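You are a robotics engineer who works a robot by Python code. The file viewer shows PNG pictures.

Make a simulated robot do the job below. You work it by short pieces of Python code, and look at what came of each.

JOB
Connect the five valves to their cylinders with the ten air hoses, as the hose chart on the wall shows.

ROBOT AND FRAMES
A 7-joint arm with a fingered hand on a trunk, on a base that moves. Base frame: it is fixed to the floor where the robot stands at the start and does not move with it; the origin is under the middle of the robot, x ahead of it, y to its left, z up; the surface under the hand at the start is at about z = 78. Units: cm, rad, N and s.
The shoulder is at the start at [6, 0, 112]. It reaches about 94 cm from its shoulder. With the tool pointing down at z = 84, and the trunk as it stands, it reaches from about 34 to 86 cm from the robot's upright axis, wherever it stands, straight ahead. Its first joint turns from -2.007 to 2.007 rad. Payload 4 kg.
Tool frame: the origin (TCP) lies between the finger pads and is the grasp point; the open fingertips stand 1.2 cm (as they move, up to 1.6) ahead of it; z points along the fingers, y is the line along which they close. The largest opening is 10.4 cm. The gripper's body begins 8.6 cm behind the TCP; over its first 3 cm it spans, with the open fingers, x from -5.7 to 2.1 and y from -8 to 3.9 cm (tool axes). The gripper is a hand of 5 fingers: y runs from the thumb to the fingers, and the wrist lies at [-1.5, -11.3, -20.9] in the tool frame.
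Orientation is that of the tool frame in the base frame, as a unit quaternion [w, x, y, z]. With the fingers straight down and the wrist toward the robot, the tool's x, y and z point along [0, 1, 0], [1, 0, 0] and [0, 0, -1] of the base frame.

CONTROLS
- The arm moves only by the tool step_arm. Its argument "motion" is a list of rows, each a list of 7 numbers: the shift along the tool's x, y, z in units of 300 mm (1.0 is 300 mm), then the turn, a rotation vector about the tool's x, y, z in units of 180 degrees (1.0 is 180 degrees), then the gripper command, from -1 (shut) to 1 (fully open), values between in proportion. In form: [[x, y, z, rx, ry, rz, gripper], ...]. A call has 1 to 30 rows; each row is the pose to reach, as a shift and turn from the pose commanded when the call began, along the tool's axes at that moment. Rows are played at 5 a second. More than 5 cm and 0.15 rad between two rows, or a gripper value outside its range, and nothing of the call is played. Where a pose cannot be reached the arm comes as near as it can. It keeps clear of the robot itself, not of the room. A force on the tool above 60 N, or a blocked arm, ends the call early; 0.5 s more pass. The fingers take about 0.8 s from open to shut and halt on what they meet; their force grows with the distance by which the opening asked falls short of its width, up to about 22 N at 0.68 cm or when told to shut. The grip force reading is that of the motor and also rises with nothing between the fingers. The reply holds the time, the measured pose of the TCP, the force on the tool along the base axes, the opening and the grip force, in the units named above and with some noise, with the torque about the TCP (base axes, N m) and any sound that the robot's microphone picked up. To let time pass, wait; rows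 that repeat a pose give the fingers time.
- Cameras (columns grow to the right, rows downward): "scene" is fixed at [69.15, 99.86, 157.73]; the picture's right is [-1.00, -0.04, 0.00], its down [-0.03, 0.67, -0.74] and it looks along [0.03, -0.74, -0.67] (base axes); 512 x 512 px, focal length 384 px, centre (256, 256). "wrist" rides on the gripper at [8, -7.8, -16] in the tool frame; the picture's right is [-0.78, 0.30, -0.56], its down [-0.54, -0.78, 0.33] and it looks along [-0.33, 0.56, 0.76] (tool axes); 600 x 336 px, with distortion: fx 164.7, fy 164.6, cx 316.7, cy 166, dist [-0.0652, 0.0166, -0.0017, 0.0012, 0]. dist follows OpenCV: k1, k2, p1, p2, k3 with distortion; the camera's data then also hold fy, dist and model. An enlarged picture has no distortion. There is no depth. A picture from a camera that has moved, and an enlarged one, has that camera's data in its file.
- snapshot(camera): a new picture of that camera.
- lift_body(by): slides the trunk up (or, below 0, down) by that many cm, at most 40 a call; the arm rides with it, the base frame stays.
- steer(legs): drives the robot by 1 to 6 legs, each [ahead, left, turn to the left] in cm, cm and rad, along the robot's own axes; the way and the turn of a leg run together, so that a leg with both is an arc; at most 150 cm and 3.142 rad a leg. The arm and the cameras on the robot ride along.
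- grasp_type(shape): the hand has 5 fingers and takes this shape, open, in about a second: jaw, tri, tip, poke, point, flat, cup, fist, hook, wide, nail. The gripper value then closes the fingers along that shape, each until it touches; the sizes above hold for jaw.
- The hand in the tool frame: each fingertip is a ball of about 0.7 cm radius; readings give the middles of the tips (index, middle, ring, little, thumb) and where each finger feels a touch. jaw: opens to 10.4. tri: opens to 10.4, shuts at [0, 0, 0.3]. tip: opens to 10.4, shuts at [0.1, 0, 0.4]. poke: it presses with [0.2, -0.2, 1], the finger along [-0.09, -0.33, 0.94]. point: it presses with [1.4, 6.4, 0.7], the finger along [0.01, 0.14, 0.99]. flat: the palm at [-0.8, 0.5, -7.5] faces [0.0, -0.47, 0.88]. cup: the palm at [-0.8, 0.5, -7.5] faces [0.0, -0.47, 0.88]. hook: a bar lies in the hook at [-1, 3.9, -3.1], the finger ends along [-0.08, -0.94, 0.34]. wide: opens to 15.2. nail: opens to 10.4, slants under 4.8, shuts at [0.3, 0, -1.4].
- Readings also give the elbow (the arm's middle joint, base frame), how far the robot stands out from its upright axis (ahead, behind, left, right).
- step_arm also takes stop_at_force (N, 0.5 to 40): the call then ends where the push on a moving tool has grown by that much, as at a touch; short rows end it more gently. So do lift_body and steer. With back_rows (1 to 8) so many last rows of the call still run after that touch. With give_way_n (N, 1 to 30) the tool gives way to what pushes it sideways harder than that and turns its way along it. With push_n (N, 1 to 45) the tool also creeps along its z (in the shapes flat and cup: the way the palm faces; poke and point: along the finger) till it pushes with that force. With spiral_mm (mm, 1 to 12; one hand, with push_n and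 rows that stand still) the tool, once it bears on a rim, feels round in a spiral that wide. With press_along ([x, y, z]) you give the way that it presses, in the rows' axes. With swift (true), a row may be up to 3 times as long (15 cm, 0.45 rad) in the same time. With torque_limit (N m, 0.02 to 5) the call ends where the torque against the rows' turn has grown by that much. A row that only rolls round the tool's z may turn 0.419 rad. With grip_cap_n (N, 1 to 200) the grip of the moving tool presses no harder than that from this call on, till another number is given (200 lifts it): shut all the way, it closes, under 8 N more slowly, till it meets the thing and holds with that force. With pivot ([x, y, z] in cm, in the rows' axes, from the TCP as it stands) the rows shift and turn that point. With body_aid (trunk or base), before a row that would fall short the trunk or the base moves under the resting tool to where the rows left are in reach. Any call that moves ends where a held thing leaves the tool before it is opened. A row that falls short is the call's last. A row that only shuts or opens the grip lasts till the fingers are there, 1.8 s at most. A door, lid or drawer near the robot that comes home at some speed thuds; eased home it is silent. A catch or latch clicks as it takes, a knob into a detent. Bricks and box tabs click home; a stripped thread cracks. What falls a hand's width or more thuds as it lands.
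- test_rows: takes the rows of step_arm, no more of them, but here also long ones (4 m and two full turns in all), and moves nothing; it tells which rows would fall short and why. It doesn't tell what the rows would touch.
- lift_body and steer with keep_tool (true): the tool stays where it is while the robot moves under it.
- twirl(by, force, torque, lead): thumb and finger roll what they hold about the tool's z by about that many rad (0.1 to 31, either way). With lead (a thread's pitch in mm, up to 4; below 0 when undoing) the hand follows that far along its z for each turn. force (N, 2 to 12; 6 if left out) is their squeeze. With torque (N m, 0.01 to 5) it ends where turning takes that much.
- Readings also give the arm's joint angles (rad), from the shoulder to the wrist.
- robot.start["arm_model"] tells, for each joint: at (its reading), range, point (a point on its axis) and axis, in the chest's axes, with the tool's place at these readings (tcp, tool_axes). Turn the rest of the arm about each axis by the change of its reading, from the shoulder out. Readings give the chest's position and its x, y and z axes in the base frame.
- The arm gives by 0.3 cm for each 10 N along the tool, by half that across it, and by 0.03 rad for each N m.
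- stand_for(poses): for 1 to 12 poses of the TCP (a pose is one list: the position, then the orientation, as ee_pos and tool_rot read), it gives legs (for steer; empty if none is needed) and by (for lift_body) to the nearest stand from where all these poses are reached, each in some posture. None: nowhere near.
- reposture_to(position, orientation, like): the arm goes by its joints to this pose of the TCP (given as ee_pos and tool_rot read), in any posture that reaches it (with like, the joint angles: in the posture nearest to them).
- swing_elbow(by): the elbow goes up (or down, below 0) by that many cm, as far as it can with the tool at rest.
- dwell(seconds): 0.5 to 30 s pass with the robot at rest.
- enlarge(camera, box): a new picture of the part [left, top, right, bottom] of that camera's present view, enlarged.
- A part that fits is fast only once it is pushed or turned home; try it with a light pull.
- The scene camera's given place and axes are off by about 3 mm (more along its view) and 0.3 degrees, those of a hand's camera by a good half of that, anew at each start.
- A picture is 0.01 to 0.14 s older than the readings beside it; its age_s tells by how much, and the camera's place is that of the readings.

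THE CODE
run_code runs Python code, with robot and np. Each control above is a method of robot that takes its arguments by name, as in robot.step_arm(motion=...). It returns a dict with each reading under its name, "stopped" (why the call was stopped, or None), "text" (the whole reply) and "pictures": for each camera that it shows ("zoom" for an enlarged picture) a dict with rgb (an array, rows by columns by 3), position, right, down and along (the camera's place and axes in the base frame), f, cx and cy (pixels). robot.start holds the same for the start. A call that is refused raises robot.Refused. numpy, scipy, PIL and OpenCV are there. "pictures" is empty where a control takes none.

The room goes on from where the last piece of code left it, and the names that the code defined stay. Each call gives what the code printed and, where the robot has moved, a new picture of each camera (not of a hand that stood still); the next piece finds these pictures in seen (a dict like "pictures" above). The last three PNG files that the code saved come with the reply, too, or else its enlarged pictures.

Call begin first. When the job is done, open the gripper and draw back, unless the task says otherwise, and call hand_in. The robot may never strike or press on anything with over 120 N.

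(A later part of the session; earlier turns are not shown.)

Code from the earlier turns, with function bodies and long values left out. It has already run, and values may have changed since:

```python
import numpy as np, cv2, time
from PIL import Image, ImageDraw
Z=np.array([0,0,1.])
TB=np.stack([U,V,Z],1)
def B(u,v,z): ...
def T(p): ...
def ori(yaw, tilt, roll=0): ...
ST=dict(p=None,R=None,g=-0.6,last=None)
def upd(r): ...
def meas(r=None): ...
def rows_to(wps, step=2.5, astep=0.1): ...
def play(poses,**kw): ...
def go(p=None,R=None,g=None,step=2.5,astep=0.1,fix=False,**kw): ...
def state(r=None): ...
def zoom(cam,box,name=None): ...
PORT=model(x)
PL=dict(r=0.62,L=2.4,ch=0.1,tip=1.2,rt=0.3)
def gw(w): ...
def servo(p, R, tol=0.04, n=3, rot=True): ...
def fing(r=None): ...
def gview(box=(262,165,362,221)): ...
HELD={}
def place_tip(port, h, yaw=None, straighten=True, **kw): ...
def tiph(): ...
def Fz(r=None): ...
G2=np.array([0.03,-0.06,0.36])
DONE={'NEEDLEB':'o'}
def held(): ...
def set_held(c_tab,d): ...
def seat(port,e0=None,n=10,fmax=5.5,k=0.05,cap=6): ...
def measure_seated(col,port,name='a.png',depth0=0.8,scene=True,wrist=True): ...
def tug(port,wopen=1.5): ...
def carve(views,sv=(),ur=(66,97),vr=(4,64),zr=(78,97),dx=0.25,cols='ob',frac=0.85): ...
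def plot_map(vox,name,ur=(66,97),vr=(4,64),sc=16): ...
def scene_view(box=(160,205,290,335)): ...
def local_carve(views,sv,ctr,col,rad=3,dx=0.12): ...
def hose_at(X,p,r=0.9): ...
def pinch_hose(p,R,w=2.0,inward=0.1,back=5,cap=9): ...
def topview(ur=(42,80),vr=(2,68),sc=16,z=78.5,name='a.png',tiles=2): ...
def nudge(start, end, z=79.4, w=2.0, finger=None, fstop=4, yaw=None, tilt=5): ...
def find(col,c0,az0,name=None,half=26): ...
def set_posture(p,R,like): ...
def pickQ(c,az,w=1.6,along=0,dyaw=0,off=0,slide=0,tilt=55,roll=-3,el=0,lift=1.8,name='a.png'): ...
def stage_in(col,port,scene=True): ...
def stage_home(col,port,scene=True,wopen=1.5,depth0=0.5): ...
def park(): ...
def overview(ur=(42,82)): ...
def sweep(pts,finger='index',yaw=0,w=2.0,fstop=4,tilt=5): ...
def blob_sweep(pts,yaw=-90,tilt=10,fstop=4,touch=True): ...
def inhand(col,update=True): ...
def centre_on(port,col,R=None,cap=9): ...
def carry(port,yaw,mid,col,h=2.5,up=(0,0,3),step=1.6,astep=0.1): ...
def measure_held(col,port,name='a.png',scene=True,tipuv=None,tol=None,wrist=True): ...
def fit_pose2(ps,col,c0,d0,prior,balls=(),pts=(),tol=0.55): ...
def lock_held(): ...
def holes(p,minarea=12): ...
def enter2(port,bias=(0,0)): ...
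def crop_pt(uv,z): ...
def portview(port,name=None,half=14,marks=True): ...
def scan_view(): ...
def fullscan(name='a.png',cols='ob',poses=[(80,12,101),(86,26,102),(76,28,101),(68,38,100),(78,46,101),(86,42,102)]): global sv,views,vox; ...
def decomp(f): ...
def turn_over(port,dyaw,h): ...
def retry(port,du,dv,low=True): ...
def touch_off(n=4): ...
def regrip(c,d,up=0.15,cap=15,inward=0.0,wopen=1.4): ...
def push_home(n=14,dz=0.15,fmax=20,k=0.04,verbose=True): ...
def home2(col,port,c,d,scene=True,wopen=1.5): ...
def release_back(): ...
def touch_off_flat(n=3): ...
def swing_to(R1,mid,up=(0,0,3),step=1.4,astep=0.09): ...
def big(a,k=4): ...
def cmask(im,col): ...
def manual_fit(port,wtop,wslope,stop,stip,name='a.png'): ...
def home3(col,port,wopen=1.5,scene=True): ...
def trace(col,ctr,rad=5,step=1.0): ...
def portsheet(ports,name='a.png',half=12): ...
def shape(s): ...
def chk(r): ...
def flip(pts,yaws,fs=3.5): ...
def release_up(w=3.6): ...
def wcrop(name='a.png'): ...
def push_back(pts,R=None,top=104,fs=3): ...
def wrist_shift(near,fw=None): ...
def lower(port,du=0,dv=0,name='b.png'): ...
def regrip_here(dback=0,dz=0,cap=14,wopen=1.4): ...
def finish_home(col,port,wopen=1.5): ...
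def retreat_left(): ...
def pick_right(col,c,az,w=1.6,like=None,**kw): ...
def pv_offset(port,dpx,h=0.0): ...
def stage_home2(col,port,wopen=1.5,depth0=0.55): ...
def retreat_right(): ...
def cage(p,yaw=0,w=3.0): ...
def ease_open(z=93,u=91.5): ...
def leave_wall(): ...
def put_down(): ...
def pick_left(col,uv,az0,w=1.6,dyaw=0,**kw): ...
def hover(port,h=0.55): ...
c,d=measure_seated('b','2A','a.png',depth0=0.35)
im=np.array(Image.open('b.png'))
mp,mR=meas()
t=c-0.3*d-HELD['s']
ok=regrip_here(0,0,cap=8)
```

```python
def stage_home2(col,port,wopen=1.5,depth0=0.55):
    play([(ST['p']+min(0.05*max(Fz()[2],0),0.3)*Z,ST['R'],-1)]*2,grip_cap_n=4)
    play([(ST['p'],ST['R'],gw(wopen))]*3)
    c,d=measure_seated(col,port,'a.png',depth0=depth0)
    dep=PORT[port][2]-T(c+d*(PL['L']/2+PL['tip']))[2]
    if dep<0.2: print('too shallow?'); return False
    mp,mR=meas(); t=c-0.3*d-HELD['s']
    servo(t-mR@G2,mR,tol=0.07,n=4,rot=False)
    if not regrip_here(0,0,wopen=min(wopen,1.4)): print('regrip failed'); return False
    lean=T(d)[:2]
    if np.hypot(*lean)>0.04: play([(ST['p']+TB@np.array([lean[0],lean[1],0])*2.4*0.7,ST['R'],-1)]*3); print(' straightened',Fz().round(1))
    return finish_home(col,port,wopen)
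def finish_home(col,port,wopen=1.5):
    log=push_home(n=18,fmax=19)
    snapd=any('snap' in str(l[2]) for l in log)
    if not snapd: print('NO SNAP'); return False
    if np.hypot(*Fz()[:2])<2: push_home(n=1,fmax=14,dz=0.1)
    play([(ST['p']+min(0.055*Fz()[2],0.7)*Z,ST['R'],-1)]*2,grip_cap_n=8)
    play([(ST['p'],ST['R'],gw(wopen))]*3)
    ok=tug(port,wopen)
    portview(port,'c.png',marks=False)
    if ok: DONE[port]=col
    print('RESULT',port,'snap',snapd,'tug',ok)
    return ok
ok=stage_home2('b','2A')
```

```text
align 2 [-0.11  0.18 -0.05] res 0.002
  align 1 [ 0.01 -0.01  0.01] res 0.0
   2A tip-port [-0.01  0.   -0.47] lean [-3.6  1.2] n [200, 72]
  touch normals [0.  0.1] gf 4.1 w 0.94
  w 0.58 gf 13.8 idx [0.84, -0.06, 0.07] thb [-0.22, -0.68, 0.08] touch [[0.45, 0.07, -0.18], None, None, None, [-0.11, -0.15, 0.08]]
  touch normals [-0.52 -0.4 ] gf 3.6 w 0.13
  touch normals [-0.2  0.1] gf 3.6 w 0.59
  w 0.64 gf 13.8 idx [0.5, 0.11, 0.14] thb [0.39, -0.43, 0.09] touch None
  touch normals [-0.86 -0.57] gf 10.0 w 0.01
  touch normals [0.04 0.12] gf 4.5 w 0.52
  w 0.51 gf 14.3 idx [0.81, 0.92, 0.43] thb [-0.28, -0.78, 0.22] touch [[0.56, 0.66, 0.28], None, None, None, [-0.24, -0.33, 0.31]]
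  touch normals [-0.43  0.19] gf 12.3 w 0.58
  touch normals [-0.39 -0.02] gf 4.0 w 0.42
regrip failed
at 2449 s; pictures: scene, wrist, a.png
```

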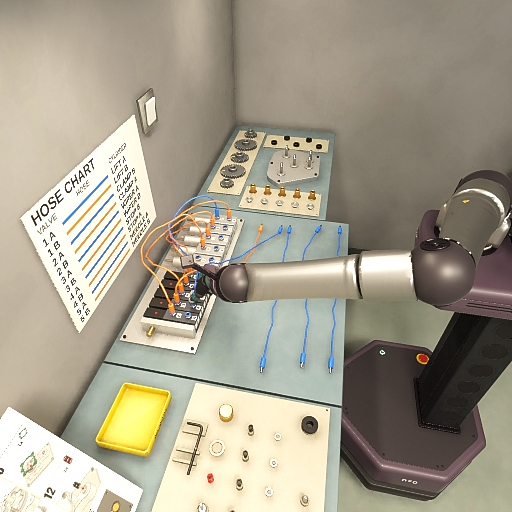

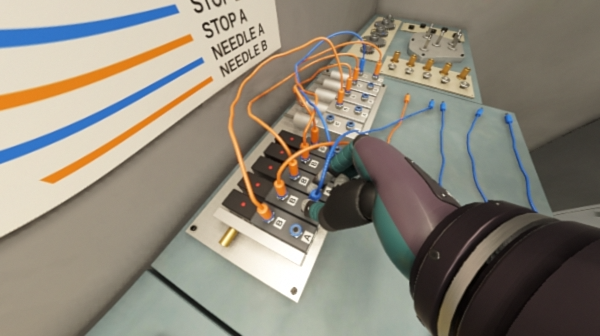

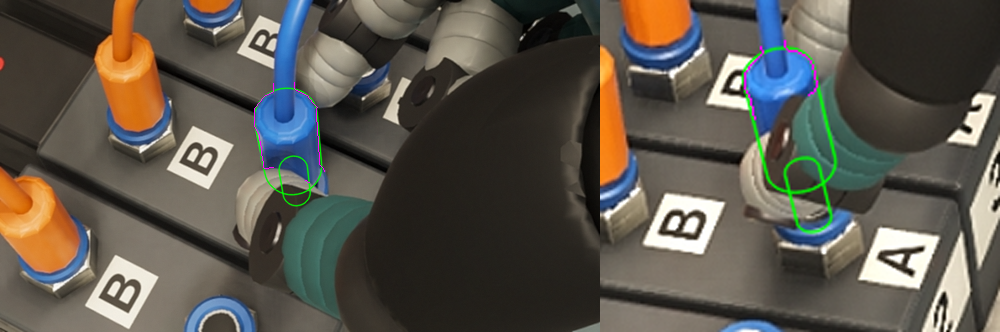

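```python
def regrip_here(dback=0,dz=0,cap=11,wopen=1.4,target=0.08):
    mp,mR=meas(); o=np.cross(mR[:,1],-Z); o/=np.linalg.norm(o)
    sh=-dback*o+dz*Z
    for it in range(5):
        play([(ST['p'],ST['R'],gw(wopen))]*3)
        if np.linalg.norm(sh)>0: play([(ST['p']+sh,ST['R'],gw(wopen))]*3)
        play([(ST['p'],ST['R'],-1)]*1,grip_cap_n=4)
        n,o=touch_off(3)
        if n is None: print('no touch'); return False
        if abs(n-target)>=0.13: sh=np.clip((n-target)*0.7,-0.35,0.35)*o; continue
        play([(ST['p'],ST['R'],-1)]*3,grip_cap_n=cap); fing()
        l=ST['last']; dx=l['fingertips'][0][0]-l['fingertips'][4][0]
        if held() and l['gripper_force']>0.7*cap and abs(dx)<0.55: return True
        return False
    return False
for k in range(2):
    ok=stage_home2('b','2A')
    if ok: break
```

```text
align 2 [-0.05  0.06 -0.02] res 0.004
  align 1 [ 0.01 -0.01  0.01] res 0.0
   2A tip-port [-0.   -0.05 -0.02] lean [ 9.6 10.7] n [217, 59]
too shallow?
  align 2 [-0.05  0.06 -0.02] res 0.004
  align 1 [ 0.01 -0.01  0.01] res 0.0
   2A tip-port [-0.02 -0.06  0.  ] lean [ 9.7 10.7] n [170, 63]
too shallow?
at 2456 s; pictures: scene, wrist, a.png
```

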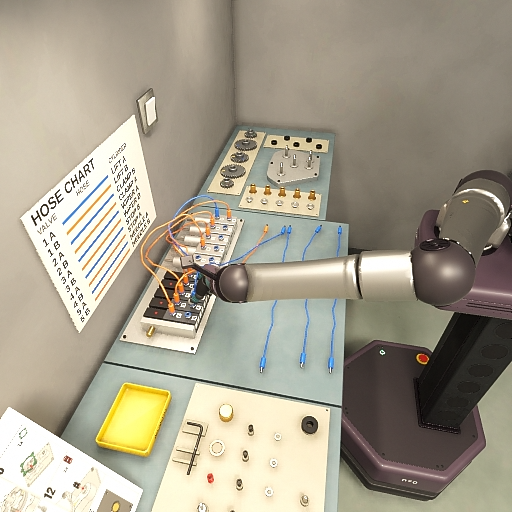

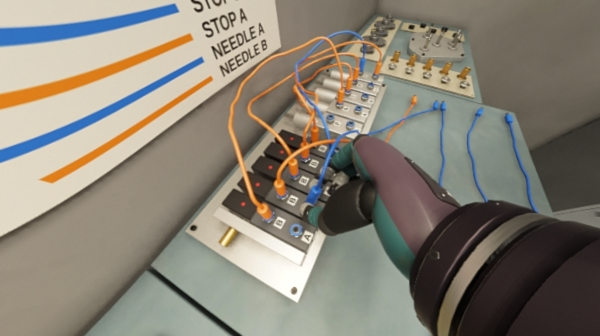

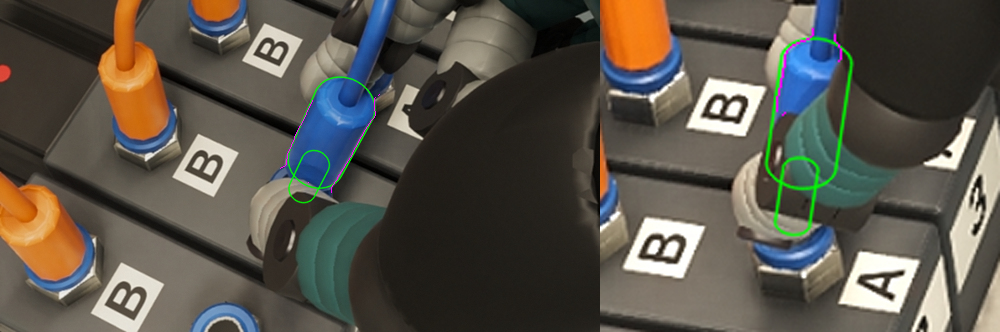

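```python
c,d=measure_seated('b','2A','a.png',depth0=0.15)
mp,mR=meas(); o=np.cross(mR[:,1],-Z); o/=np.linalg.norm(o); y=mR[:,1].copy(); y[2]=0; y/=np.linalg.norm(y)
err=(c-0.1*d-HELD['s'])-(mp+mR@G2); print('err o,y,z',round(err@o,2),round(err@y,2),round(err[2],2)); fing()
sh=o*(err@o)+Z*np.clip(err[2],-0.3,0.3)+y*np.clip(err@y,-0.1,0.1)
play(rows_to([(ST['p']+sh,ST['R'],gw(1.5))],0.15)+[(ST['p']+sh,ST['R'],gw(1.5))])
play([(ST['p'],ST['R'],-1)]*1,grip_cap_n=3)
n,o=touch_off(3); fing()
c,d=measure_seated('b','2A','b.png',depth0=0.15)
```

```text
align 2 [-0.05  0.06 -0.02] res 0.001
  align 1 [ 0.01 -0.01  0.02] res 0.0
   2A tip-port [-0.02 -0.06  0.04] lean [ 9.6 10.1] n [182, 60]
err o,y,z -0.34 0.33 0.26
  w 1.64 gf 0.1 idx [0.03, 1.51, 0.36] thb [-0.01, -1.66, 0.29] touch None
  touch normals [-0.23  0.04] gf 2.7 w 0.7
  w 0.7 gf 2.7 idx [0.16, 1.13, 0.41] thb [0.05, -1.21, 0.24] touch [[0.06, 0.57, 0.31], None, None, None, [-0.03, -0.65, 0.41]]
  align 2 [-0.09  0.23 -0.05] res 0.006
  align 1 [ 0.01 -0.01  0.01] res 0.0
   2A tip-port [-0.08 -0.03  0.21] lean [9.8 3.7] n [79, 31]
at 2462 s; pictures: scene, wrist, a.png, b.png
```

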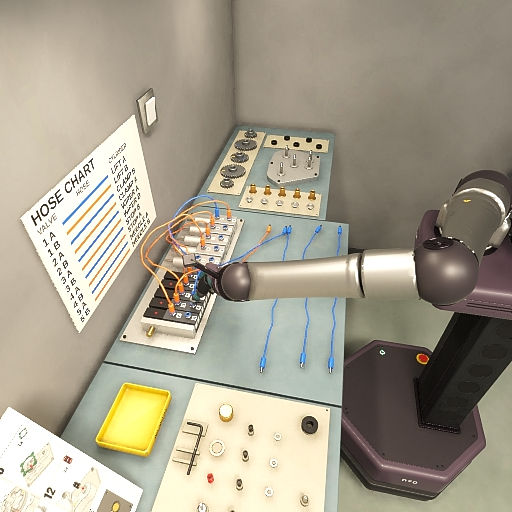

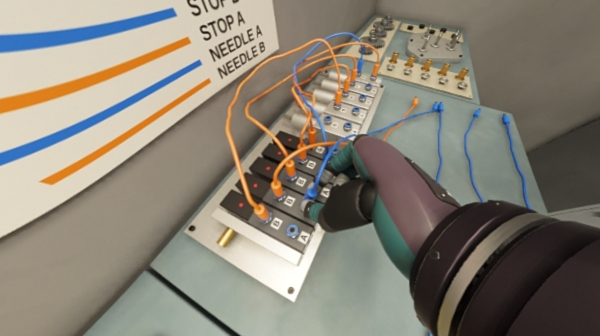

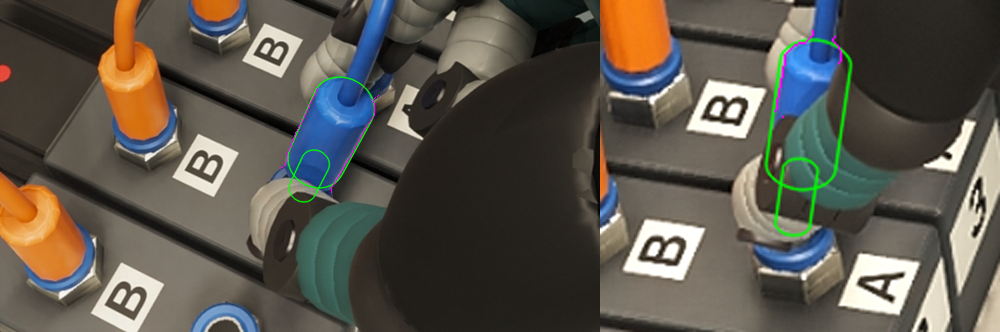

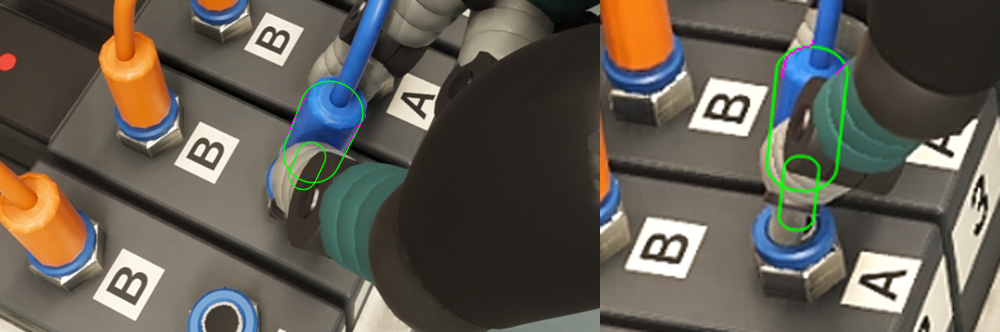

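```python
mp,mR=meas(); HELD['c']=mR.T@(c-mp-HELD['s']); HELD['d']=mR.T@d; HELD['c0']=HELD['c'].copy(); HELD['d0']=HELD['d'].copy(); HELD['tight']=False
e,d=measure_held('b','2A'); wcrop('b.png'); portview('2A','c.png',half=18)
```

```text
align 6 [-0.08  0.21 -0.16] res 0.005
  align 1 [ 0.02 -0.02  0.02] res 0.0
  tip-port [ 0.05 -0.16  0.11] lean [12.1  4.1] c [ 0.2  -0.    0.44] d [-0.365 -0.017  0.931] off 0.14 n [79, 26]
at 2462 s; pictures: a.png, b.png, c.png
```

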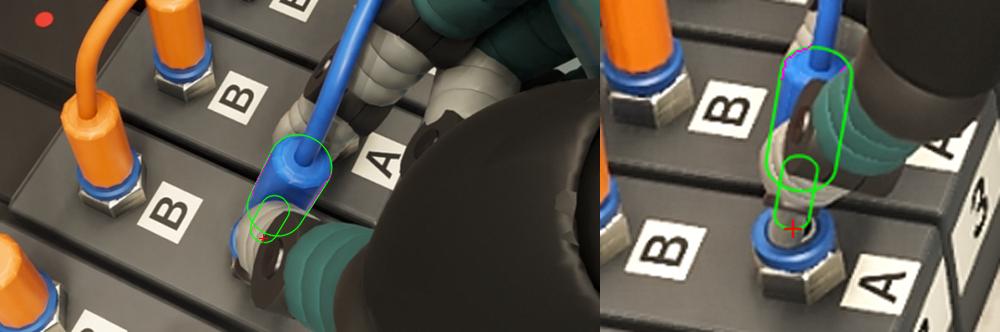

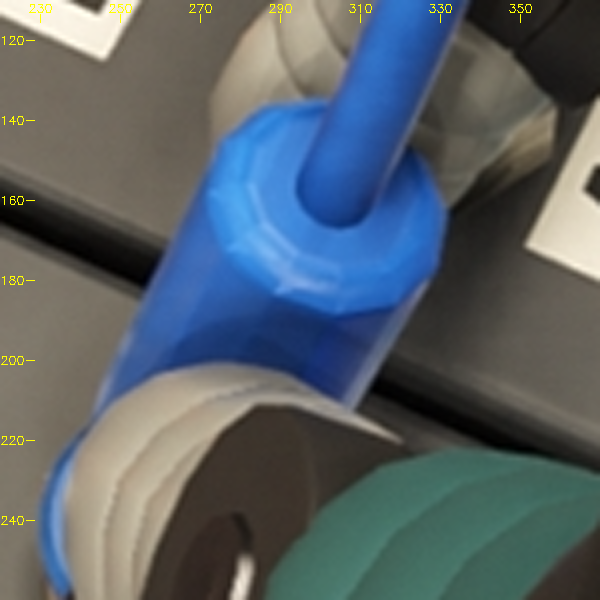

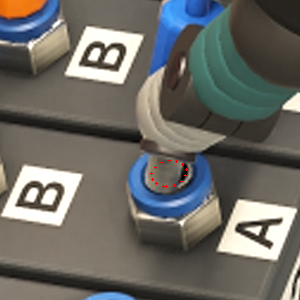

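```python
manual_fit('2A',(304.3,158),-0.51,(823,68),(786,236))
play(rows_to([(ST['p']+1.0*Z,ST['R'],-1)],0.2)); print(Fz().round(1)); fing()
lock_held(); place_tip('2A',1.2); fing(); state()
HELD['tight']=False
e,d=measure_held('b','2A','b.png'); wcrop('c.png')
```

```text
res [ 0.5  0.1 -0.9 -1.2  0.3  0.6 -0.3  0.2 -2.6  0.4] tip-port [0.04 0.19 0.01] lean [11.7 12. ] c [ 0.13 -0.    0.57] ang 20.7
[0.4 0.7 0. ]
  w 0.7 gf 2.8 idx [0.16, 1.13, 0.41] thb [0.05, -1.21, 0.24] touch [[0.05, 0.63, 0.32], None, None, None, [0.06, -0.56, 0.42]]
  w 0.71 gf 2.4 idx [0.16, 1.13, 0.41] thb [0.05, -1.21, 0.24] touch [[0.09, 0.67, 0.32], None, None, None, [-0.01, -0.56, 0.47]]
t 2464.8 tcp [80.49 50.83 88.55] F [-1.1 -0.3  0.5] M [ 0.01 -0.01  0.  ] w 0.71 gf 2.4 q [-1.04  1.45 -1.16  1.09  0.34  1.    1.96] elb [ 36.  62. 116.] chest [ 12.6  32.7 111.9]
  align 3 [-0.22  0.12 -0.04] res 0.007
  align 2 [ 0.   -0.01  0.02] res 0.004
  tip-port [-0.09 -0.01  1.31] lean [-0.5  0. ] c [ 0.16 -0.03  0.54] d [-0.355 -0.155  0.922] off 0.13 n [75]
at 2466 s; pictures: scene, wrist, a.png, b.png, c.png
```

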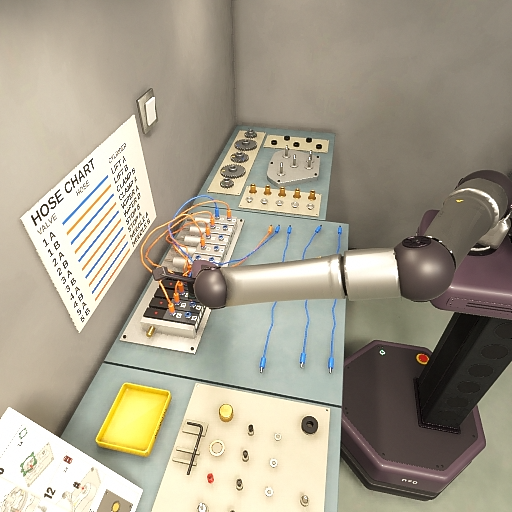

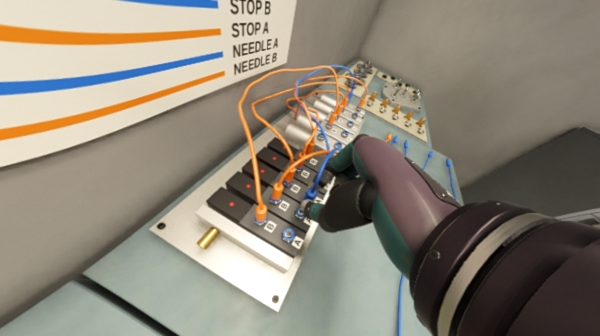

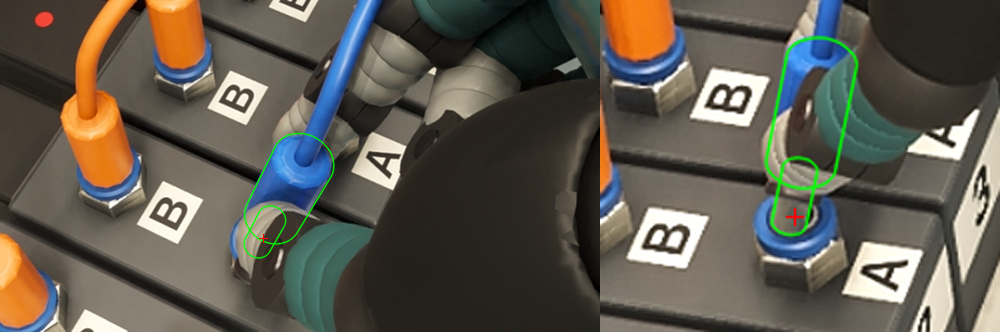

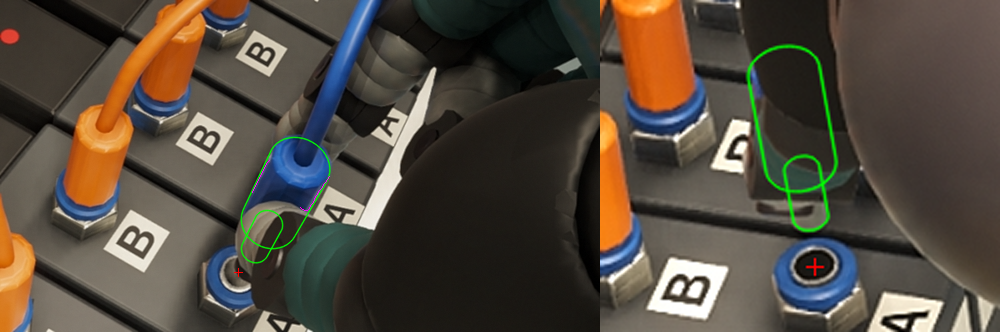

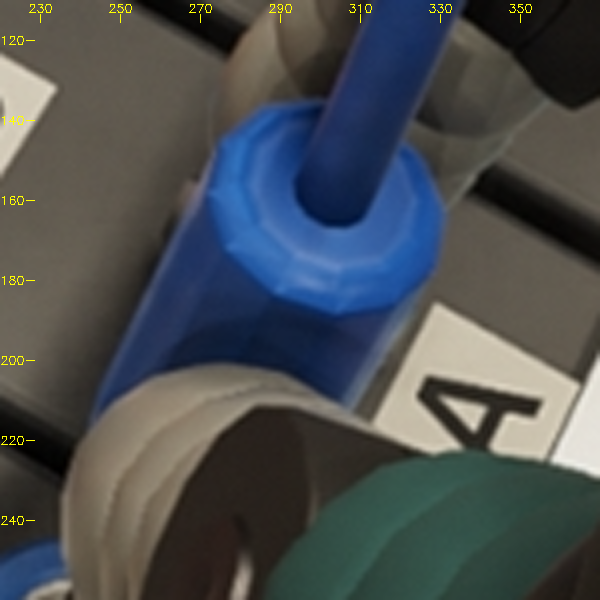

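```python
lock_held(); place_tip('2A',0.5,straighten=False)
HELD['s']=wrist_shift(PORT['2A']); e=tiph()-PORT['2A']; print(e.round(2))
lower('2A',-e[0]*0.7,-e[1]*0.7)
e,d=measure_held('b','2A',scene=False)
```

```text
align 4 [-0.02  0.2  -0.11] res 0.009
[0.17 0.1  0.42]
STOPPED: stopped in row 10: the force on the tool changed by as much as was asked; the commanded pose now lies on the row's line, as far along as the tool got
 lowered by 0.71 [ 0.16  0.08 -0.33] [-0.2 -0.6  1.5]
  w 0.7 gf 3.4 idx [0.16, 1.13, 0.41] thb [0.05, -1.21, 0.24] touch [[0.09, 0.61, 0.27], None, None, None, [0.04, -0.6, 0.5]]
  align 4 [-0.12  0.09 -0.18] res 0.011
  tip-port [-0.01 -0.03 -0.38] lean [-0.2  0.2] c [ 0.09 -0.03  0.49] d [-0.35  -0.158  0.923] off 0.05 n [75]
at 2471 s; pictures: scene, wrist, b.png, a.png
```

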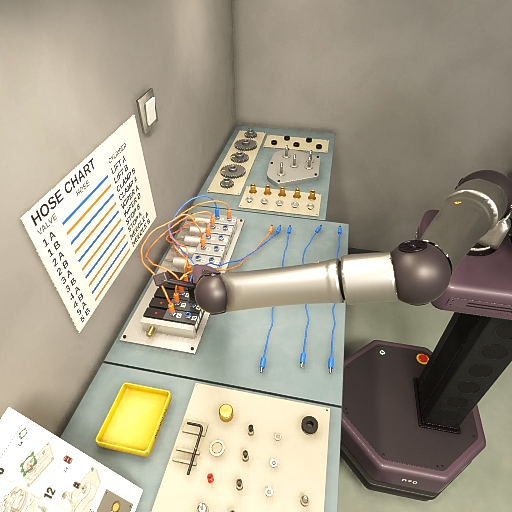

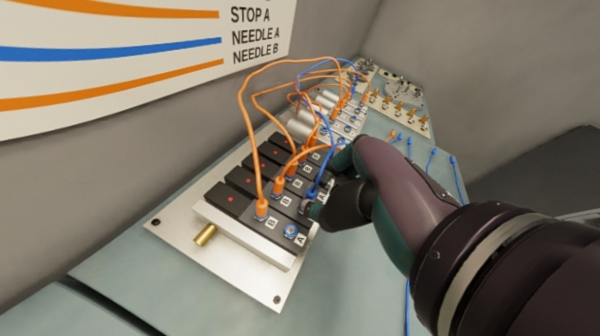

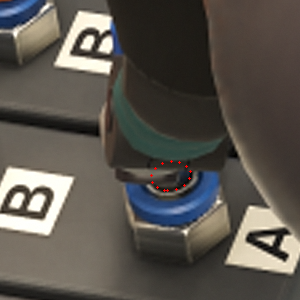

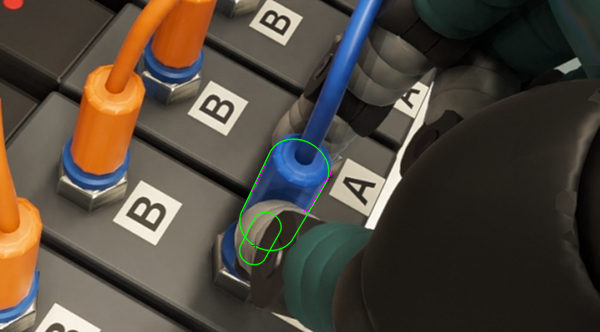

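```python
dep=seat('2A',(0,0),cap=7,fmax=6.5); print(dep); fing()
n,o=touch_off(2)
HELD['tight']=False
e,d=measure_held('b','2A',scene=False); portview('2A','b.png')
```

```text
seat [-0.16 -0.23 -0.37] [-0.1  1.6  1.6] 0.6 7.3 []
   seat [-0.15 -0.07 -0.49] [-0.2  0.   3.5] 0.59 6.7 []
   seat [-0.09  0.04 -0.47] [-0.1  0.8  4.7] 0.59 7.3 []
   seat [-0.12 -0.01 -0.73] [-0.4 -0.   3.5] 0.59 7.6 []
   seat [-0.11 -0.04 -0.76] [-0.4  0.5  3.1] 0.59 7.6 []
0.7565961459899739
  w 0.59 gf 7.6 idx [0.09, 1.03, 0.36] thb [0.02, -1.11, 0.33] touch [[0.09, 0.62, 0.31], None, None, None, [0.1, -0.64, 0.4]]
  touch normals [-0.05  0.2 ] gf 6.9 w 0.59
  align 3 [ 0.02  0.06 -0.15] res 0.012
  tip-port [ 0.   -0.05 -0.74] lean [0.7 0.2] c [ 0.04 -0.06  0.47] d [-0.337 -0.155  0.929] off 0.03 n [67]
at 2476 s; pictures: scene, wrist, a.png, b.png
```

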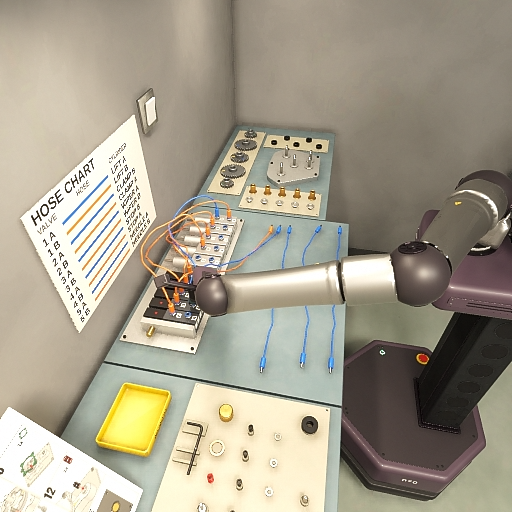

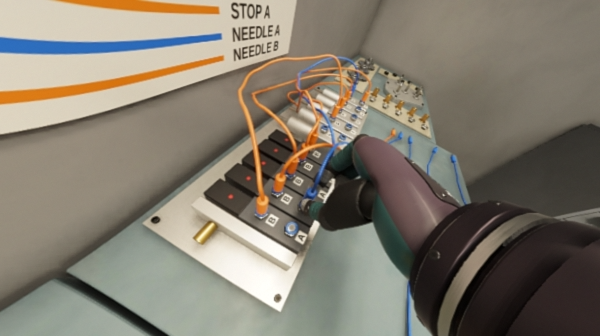

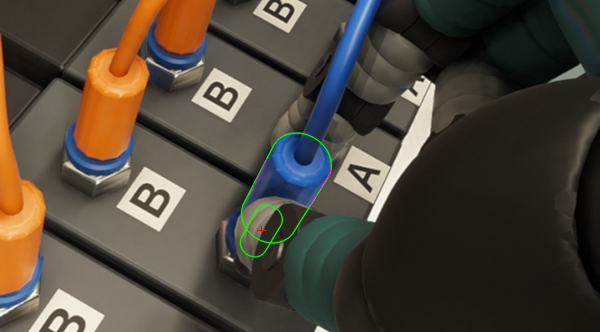

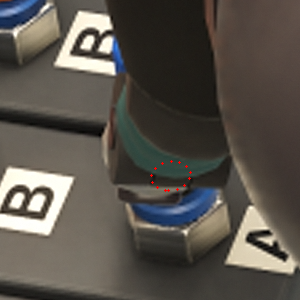

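```python
play([(ST['p'],ST['R'],-1)]*3,grip_cap_n=10); fing()
if held(): ok=finish_home('b','2A')
```

```text
w 0.5 gf 9.6 idx [0.09, 1.03, 0.36] thb [0.02, -1.11, 0.33] touch [[0.07, 0.6, 0.43], None, None, None, [0.02, -0.56, 0.36]]
   [80.41 50.78 86.56] tips [80.59 50.8  86.25] F [-0.  -0.1  5.2] 0.46 9.9 []
   [80.45 50.77 86.42] tips [80.62 50.8  86.13] F [-0.4 -0.1  6.8] 0.46 10.1 []
   [80.32 50.72 86.5 ] tips [80.5  50.75 86.21] F [-0.1  0.6  8.3] 0.48 9.5 []
   [80.41 50.89 86.29] tips [80.58 50.92 86.  ] F [-0.2  0.4  9.8] 0.48 10.0 []
   [80.44 50.9  86.25] tips [80.61 50.93 85.96] F [-0.7  0.9 10.7] 0.49 10.2 []
   [80.43 50.84 86.22] tips [80.68 50.8  85.91] F [-0.9  1.1 12. ] 0.51 10.5 []
   [80.38 50.96 85.83] tips [80.63 50.92 85.52] F [-0.2  1.3  9.4] 0.48 10.4 ['heard: snap']
   [80.38 50.99 85.8 ] tips [80.63 50.94 85.48] F [-0.4 -0.2  9.9] 0.48 9.6 []
  tug 2A True [ 0.1 -1.  -5.3] rise 0.32 []
RESULT 2A snap True tug True
at 2493 s; pictures: scene, wrist, c.png
```

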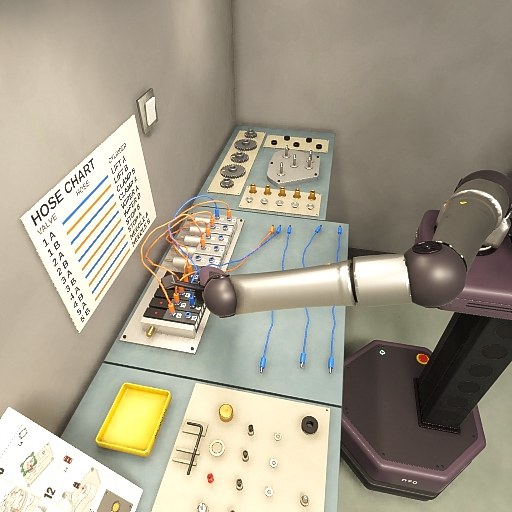

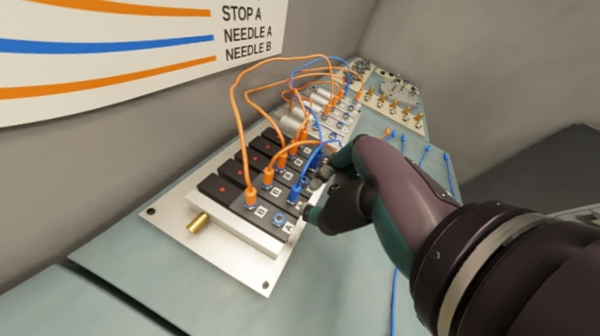

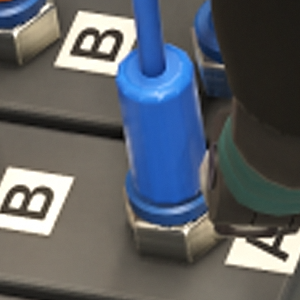

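```python
retreat_left(); overview()
```

```text
at 2509 s; pictures: scene, wrist, a.png, b.png
```

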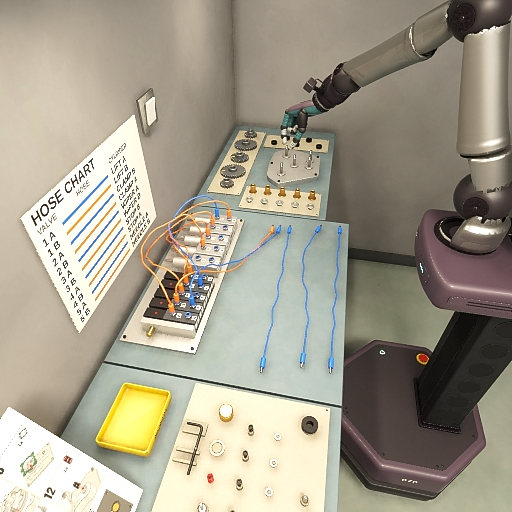

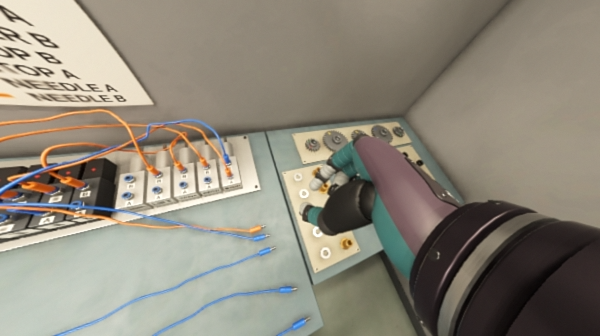

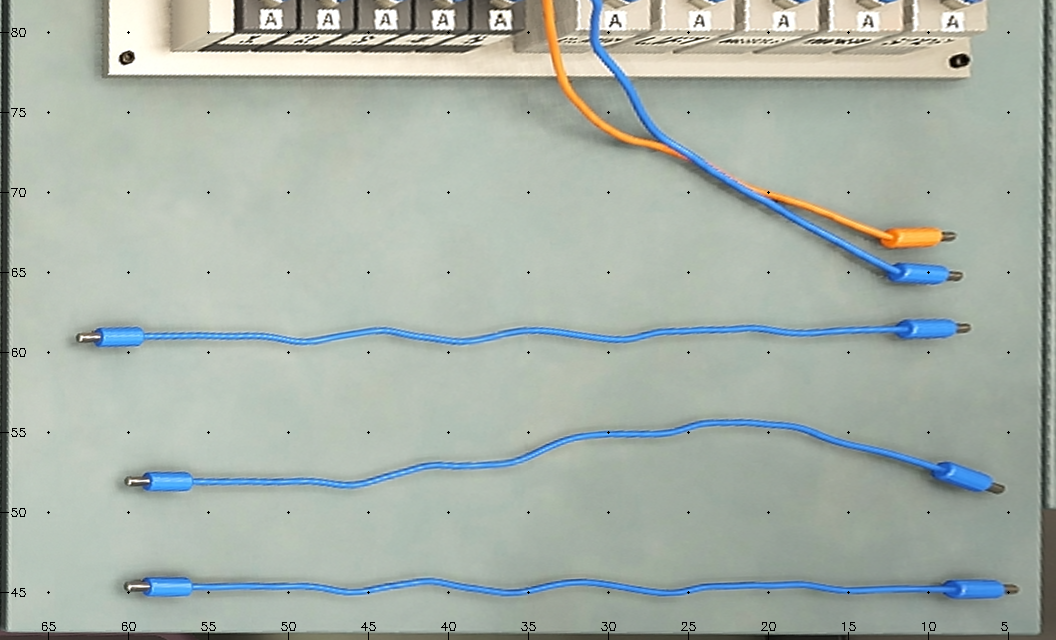

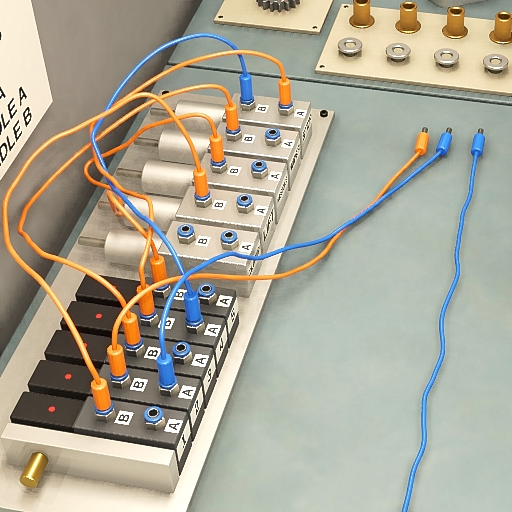

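```python
go((64,10,96),ori(-90,10),gw(0.25),step=3); state()
blob_sweep([(66.1,10.9,78.8),(70.3,11.2,78.8)],yaw=-90,tilt=10)
chk(go((64,8,100),step=3)); chk(go((64,4,106),ori(-40,20),gw(1.6),step=3.5)); upd(robot.dwell(seconds=1))
topview(ur=(52,82))
```

```text
t 2511.8 tcp [64.09  9.82 96.39] F [-0.5 -0.4 -0.5] M [ 0.02 -0.01  0.  ] w 0.46 gf 0.0 q [-0.58  0.97 -1.22  1.85  0.64  0.51  0.87] elb [ 43.  48. 132.] chest [ 12.7  32.5 111.8]
STOPPED: stopped in row 10: the force on the tool changed by as much as was asked; the commanded pose now lies on the row's line, as far along as the tool got
 down [78.85, 78.99] [-0.8  0.5 -0.5] None
 leg [78.93, 78.98] [-0.1  0.1  0.3]
at 2532 s; pictures: scene, wrist, a.png
```

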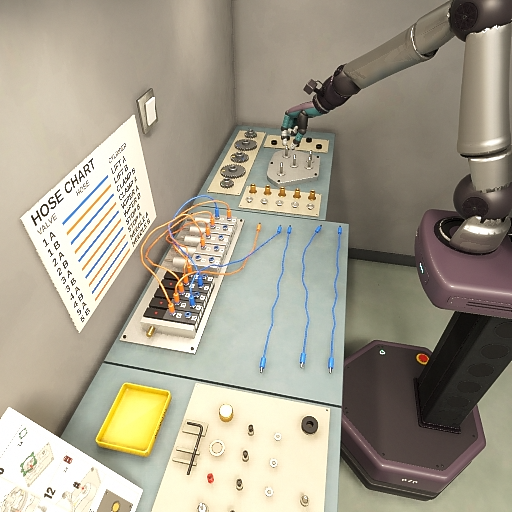

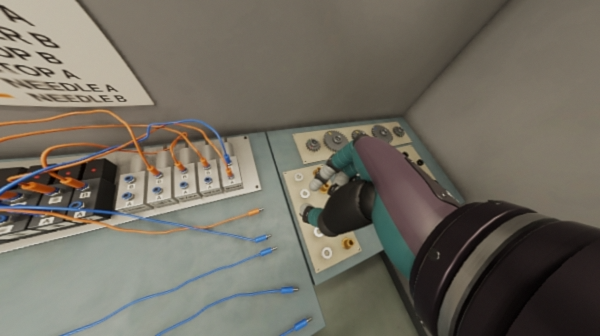

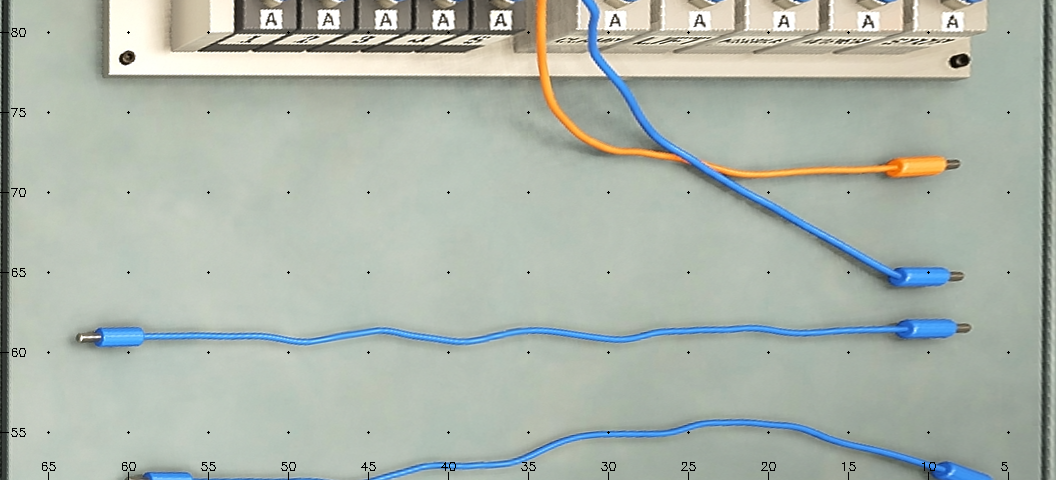

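```python
c,az=find('b',(64.7,10.4),-88,name='c.png')
ok=pick_right('b',c,az,like=[-0.5,0.8,-0.8,2.1,0,-0.4,-0.2])
```

```text
plug [64.68 10.66 78.6 ] az -89.6 el 0 res 0.97
t 2536.7 tcp [ 64.77  14.04 100.09] F [-0.5 -1.1 -0.1] M [ 0.03 -0.04  0.03] w 1.8 gf 0.1 q [-0.82  0.83 -1.15  2.12  0.22 -0.21 -0.36] elb [ 36.  51. 135.] chest [ 12.7  32.6 111.8]
STOPPED: stopped in row 15: the force on the tool changed by as much as was asked; the commanded pose now lies on the row's line, as far along as the tool got
 down [ 0.04 -0.06  0.07] [78.78, 78.73] [-0.5  1.2  2.4] [None, None, None, None, [0.22, -1.99, 1.33]]
 shut [78.55, 78.7] [-0.1 -0.1  0.9] 0.81
 pressed 4 [78.57, 78.78] [-1.1  0.5  8.9]
  w 0.94 gf 1.4 idx [0.22, 1.1, 0.43] thb [-0.1, -1.24, 0.3] touch [[0.35, 1.19, 1.04], None, None, None, [0.15, -1.16, 0.85]]
  w 0.83 gf 3.0 idx [0.22, 1.1, 0.43] thb [0.11, -1.13, 0.31] touch [[0.23, 0.59, 0.4], None, None, None, [0.3, -0.58, 0.39]]
 spread 2.23
True
  w 0.84 gf 3.2 idx [0.22, 1.1, 0.43] thb [0.01, -1.21, 0.26] touch [[0.13, 0.49, 0.37], None, None, None, [0.11, -0.56, 0.37]]
  inhand off 0.04 angle 32.1 c [-0.01 -0.05  0.62] gf 3.2 w 0.84 n [85]
  touch normals [-0.06  0.2 ] gf 2.9 w 0.84
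t 2555.1 tcp [64.51 11.51 83.94] F [ 0.3 -0.3 -0. ] M [ 0.01 -0.01 -0.02] w 0.84 gf 2.9 q [-0.67  1.36 -0.9   2.02  0.49 -0.49 -0.22] elb [ 45.  54. 119.] chest [ 12.8  32.6 111.8]
at 2555 s; pictures: scene, wrist, c.png, a.png, b.png
```

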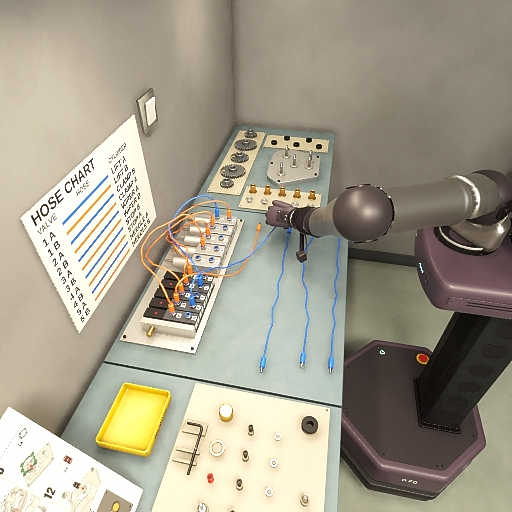

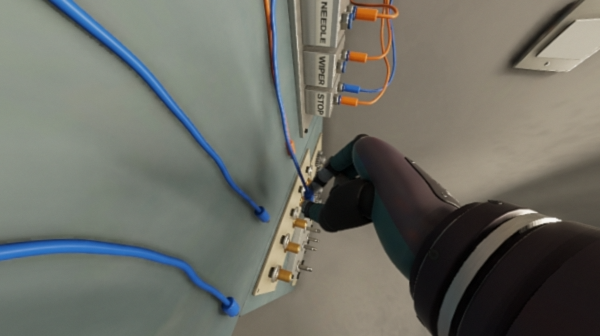

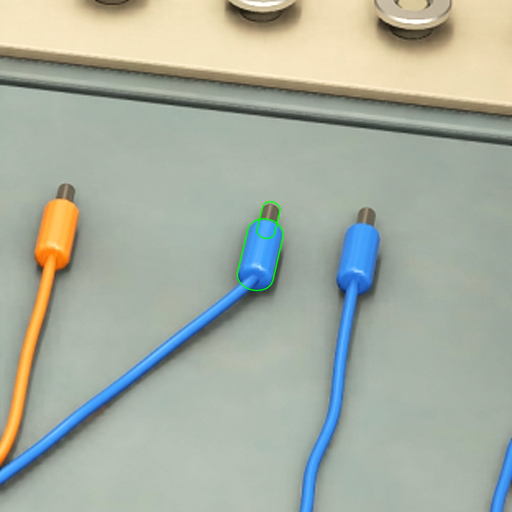

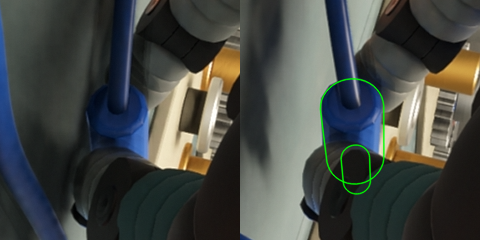

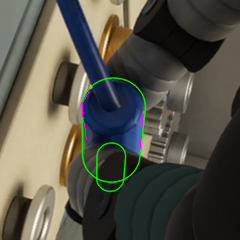

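```python
ok=carry('CLAMPB',-80,(72,28,90.5),'b',up=(0,2,3),h=1.8); print(ok)
if ok: measure_held('b','CLAMPB'); wcrop('c.png')
Image.fromarray(zoom('scene',(150,190,310,350))['rgb']).save('b.png')
```

```text
w 0.84 gf 2.9 idx [0.22, 1.1, 0.43] thb [-0.07, -1.18, 0.32] touch [[0.16, 0.53, 0.29], None, None, None, [0.12, -0.57, 0.37]]
  inhand off 0.17 angle 37.8 c [ 0.1  -0.04  0.63] gf 2.9 w 0.84 n [92]
t 2563.1 tcp [84.26 34.12 88.91] F [-0.3 -0.1 -0.5] M [ 0.03  0.   -0.03] w 0.83 gf 3.0 q [-0.44  1.   -0.35  1.47  2.03 -0.48 -0.26] elb [ 45.  45. 131.] chest [ 12.8  32.5 112. ]
  w 0.83 gf 3.0 idx [0.08, 0.99, 0.42] thb [-0.07, -1.18, 0.32] touch [[0.05, 0.52, 0.48], None, None, None, [0.11, -0.64, 0.48]]
True
  align 1 [-0.11  0.34 -0.01] res 0.004
  align 1 [ 0.03  0.01 -0.  ] res 0.0
  tip-port [-0.55  0.35  1.72] lean [-10.2  -2.1] c [-0.02  0.04  0.7 ] d [-0.713  0.005  0.701] off 0.17 n [85, 30]
at 2563 s; pictures: scene, wrist, a.png, c.png, b.png
```

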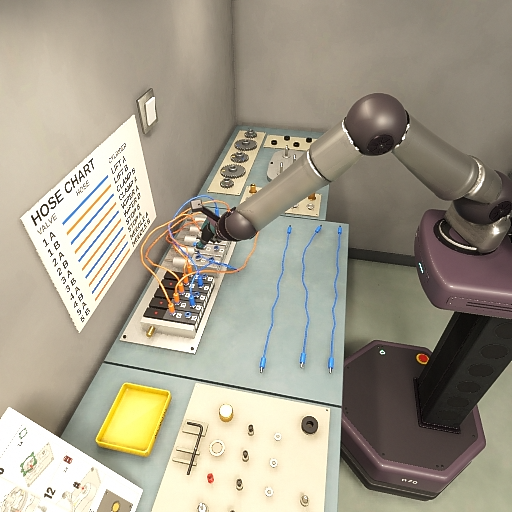

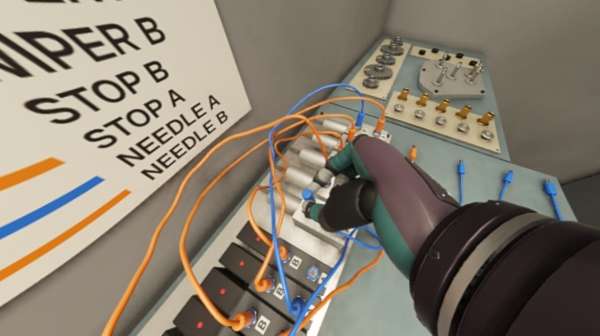

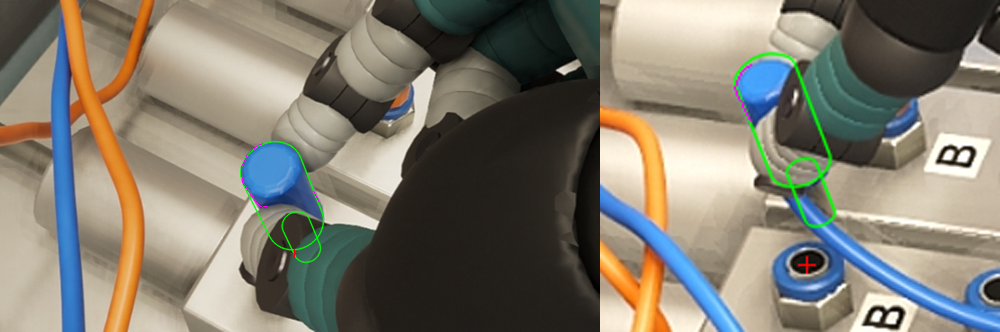

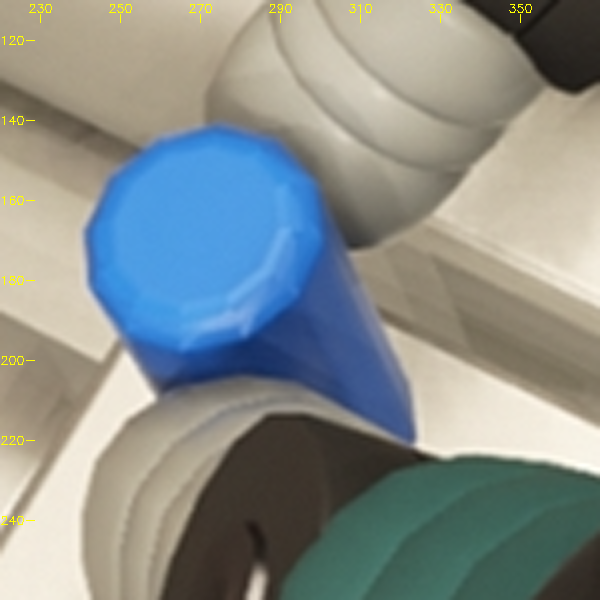

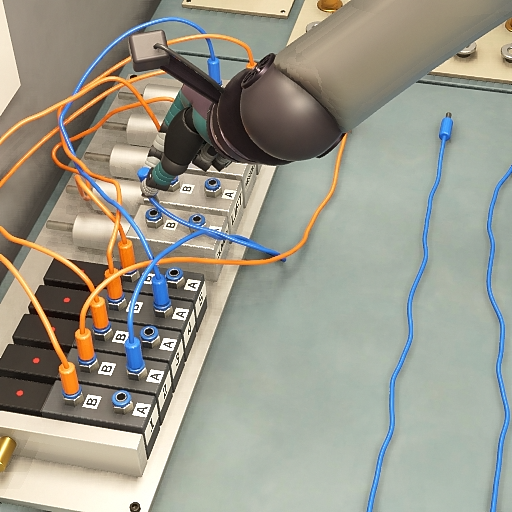

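```python
r=play(rows_to([(B(78,32,91),ST['R'],-1),(B(71,22,91),ST['R'],-1),(B(68.5,13,91),ST['R'],-1)],1.2),stop_at_force=3); state(); fing()
Image.fromarray(zoom('scene',(170,170,320,320))['rgb']).save('b.png')
Image.fromarray(gview((240,150,380,260))['rgb']).save('a.png')
```

```text
t 2575.0 tcp [68.25 12.94 90.79] F [-1.2 -0.3 -0.2] M [-0.    0.01  0.01] w 0.77 gf 3.1 q [ 0.    0.71 -0.35  2.04  0.52 -0.38  0.87] elb [ 41.  32. 138.] chest [ 12.7  32.4 111.8]
  w 0.77 gf 3.1 idx [0.08, 0.99, 0.42] thb [-0.07, -1.18, 0.32] touch [[0.23, 0.53, 0.39], None, None, None, [0.18, -0.63, 0.5]]
at 2575 s; pictures: scene, wrist, b.png, a.png
```

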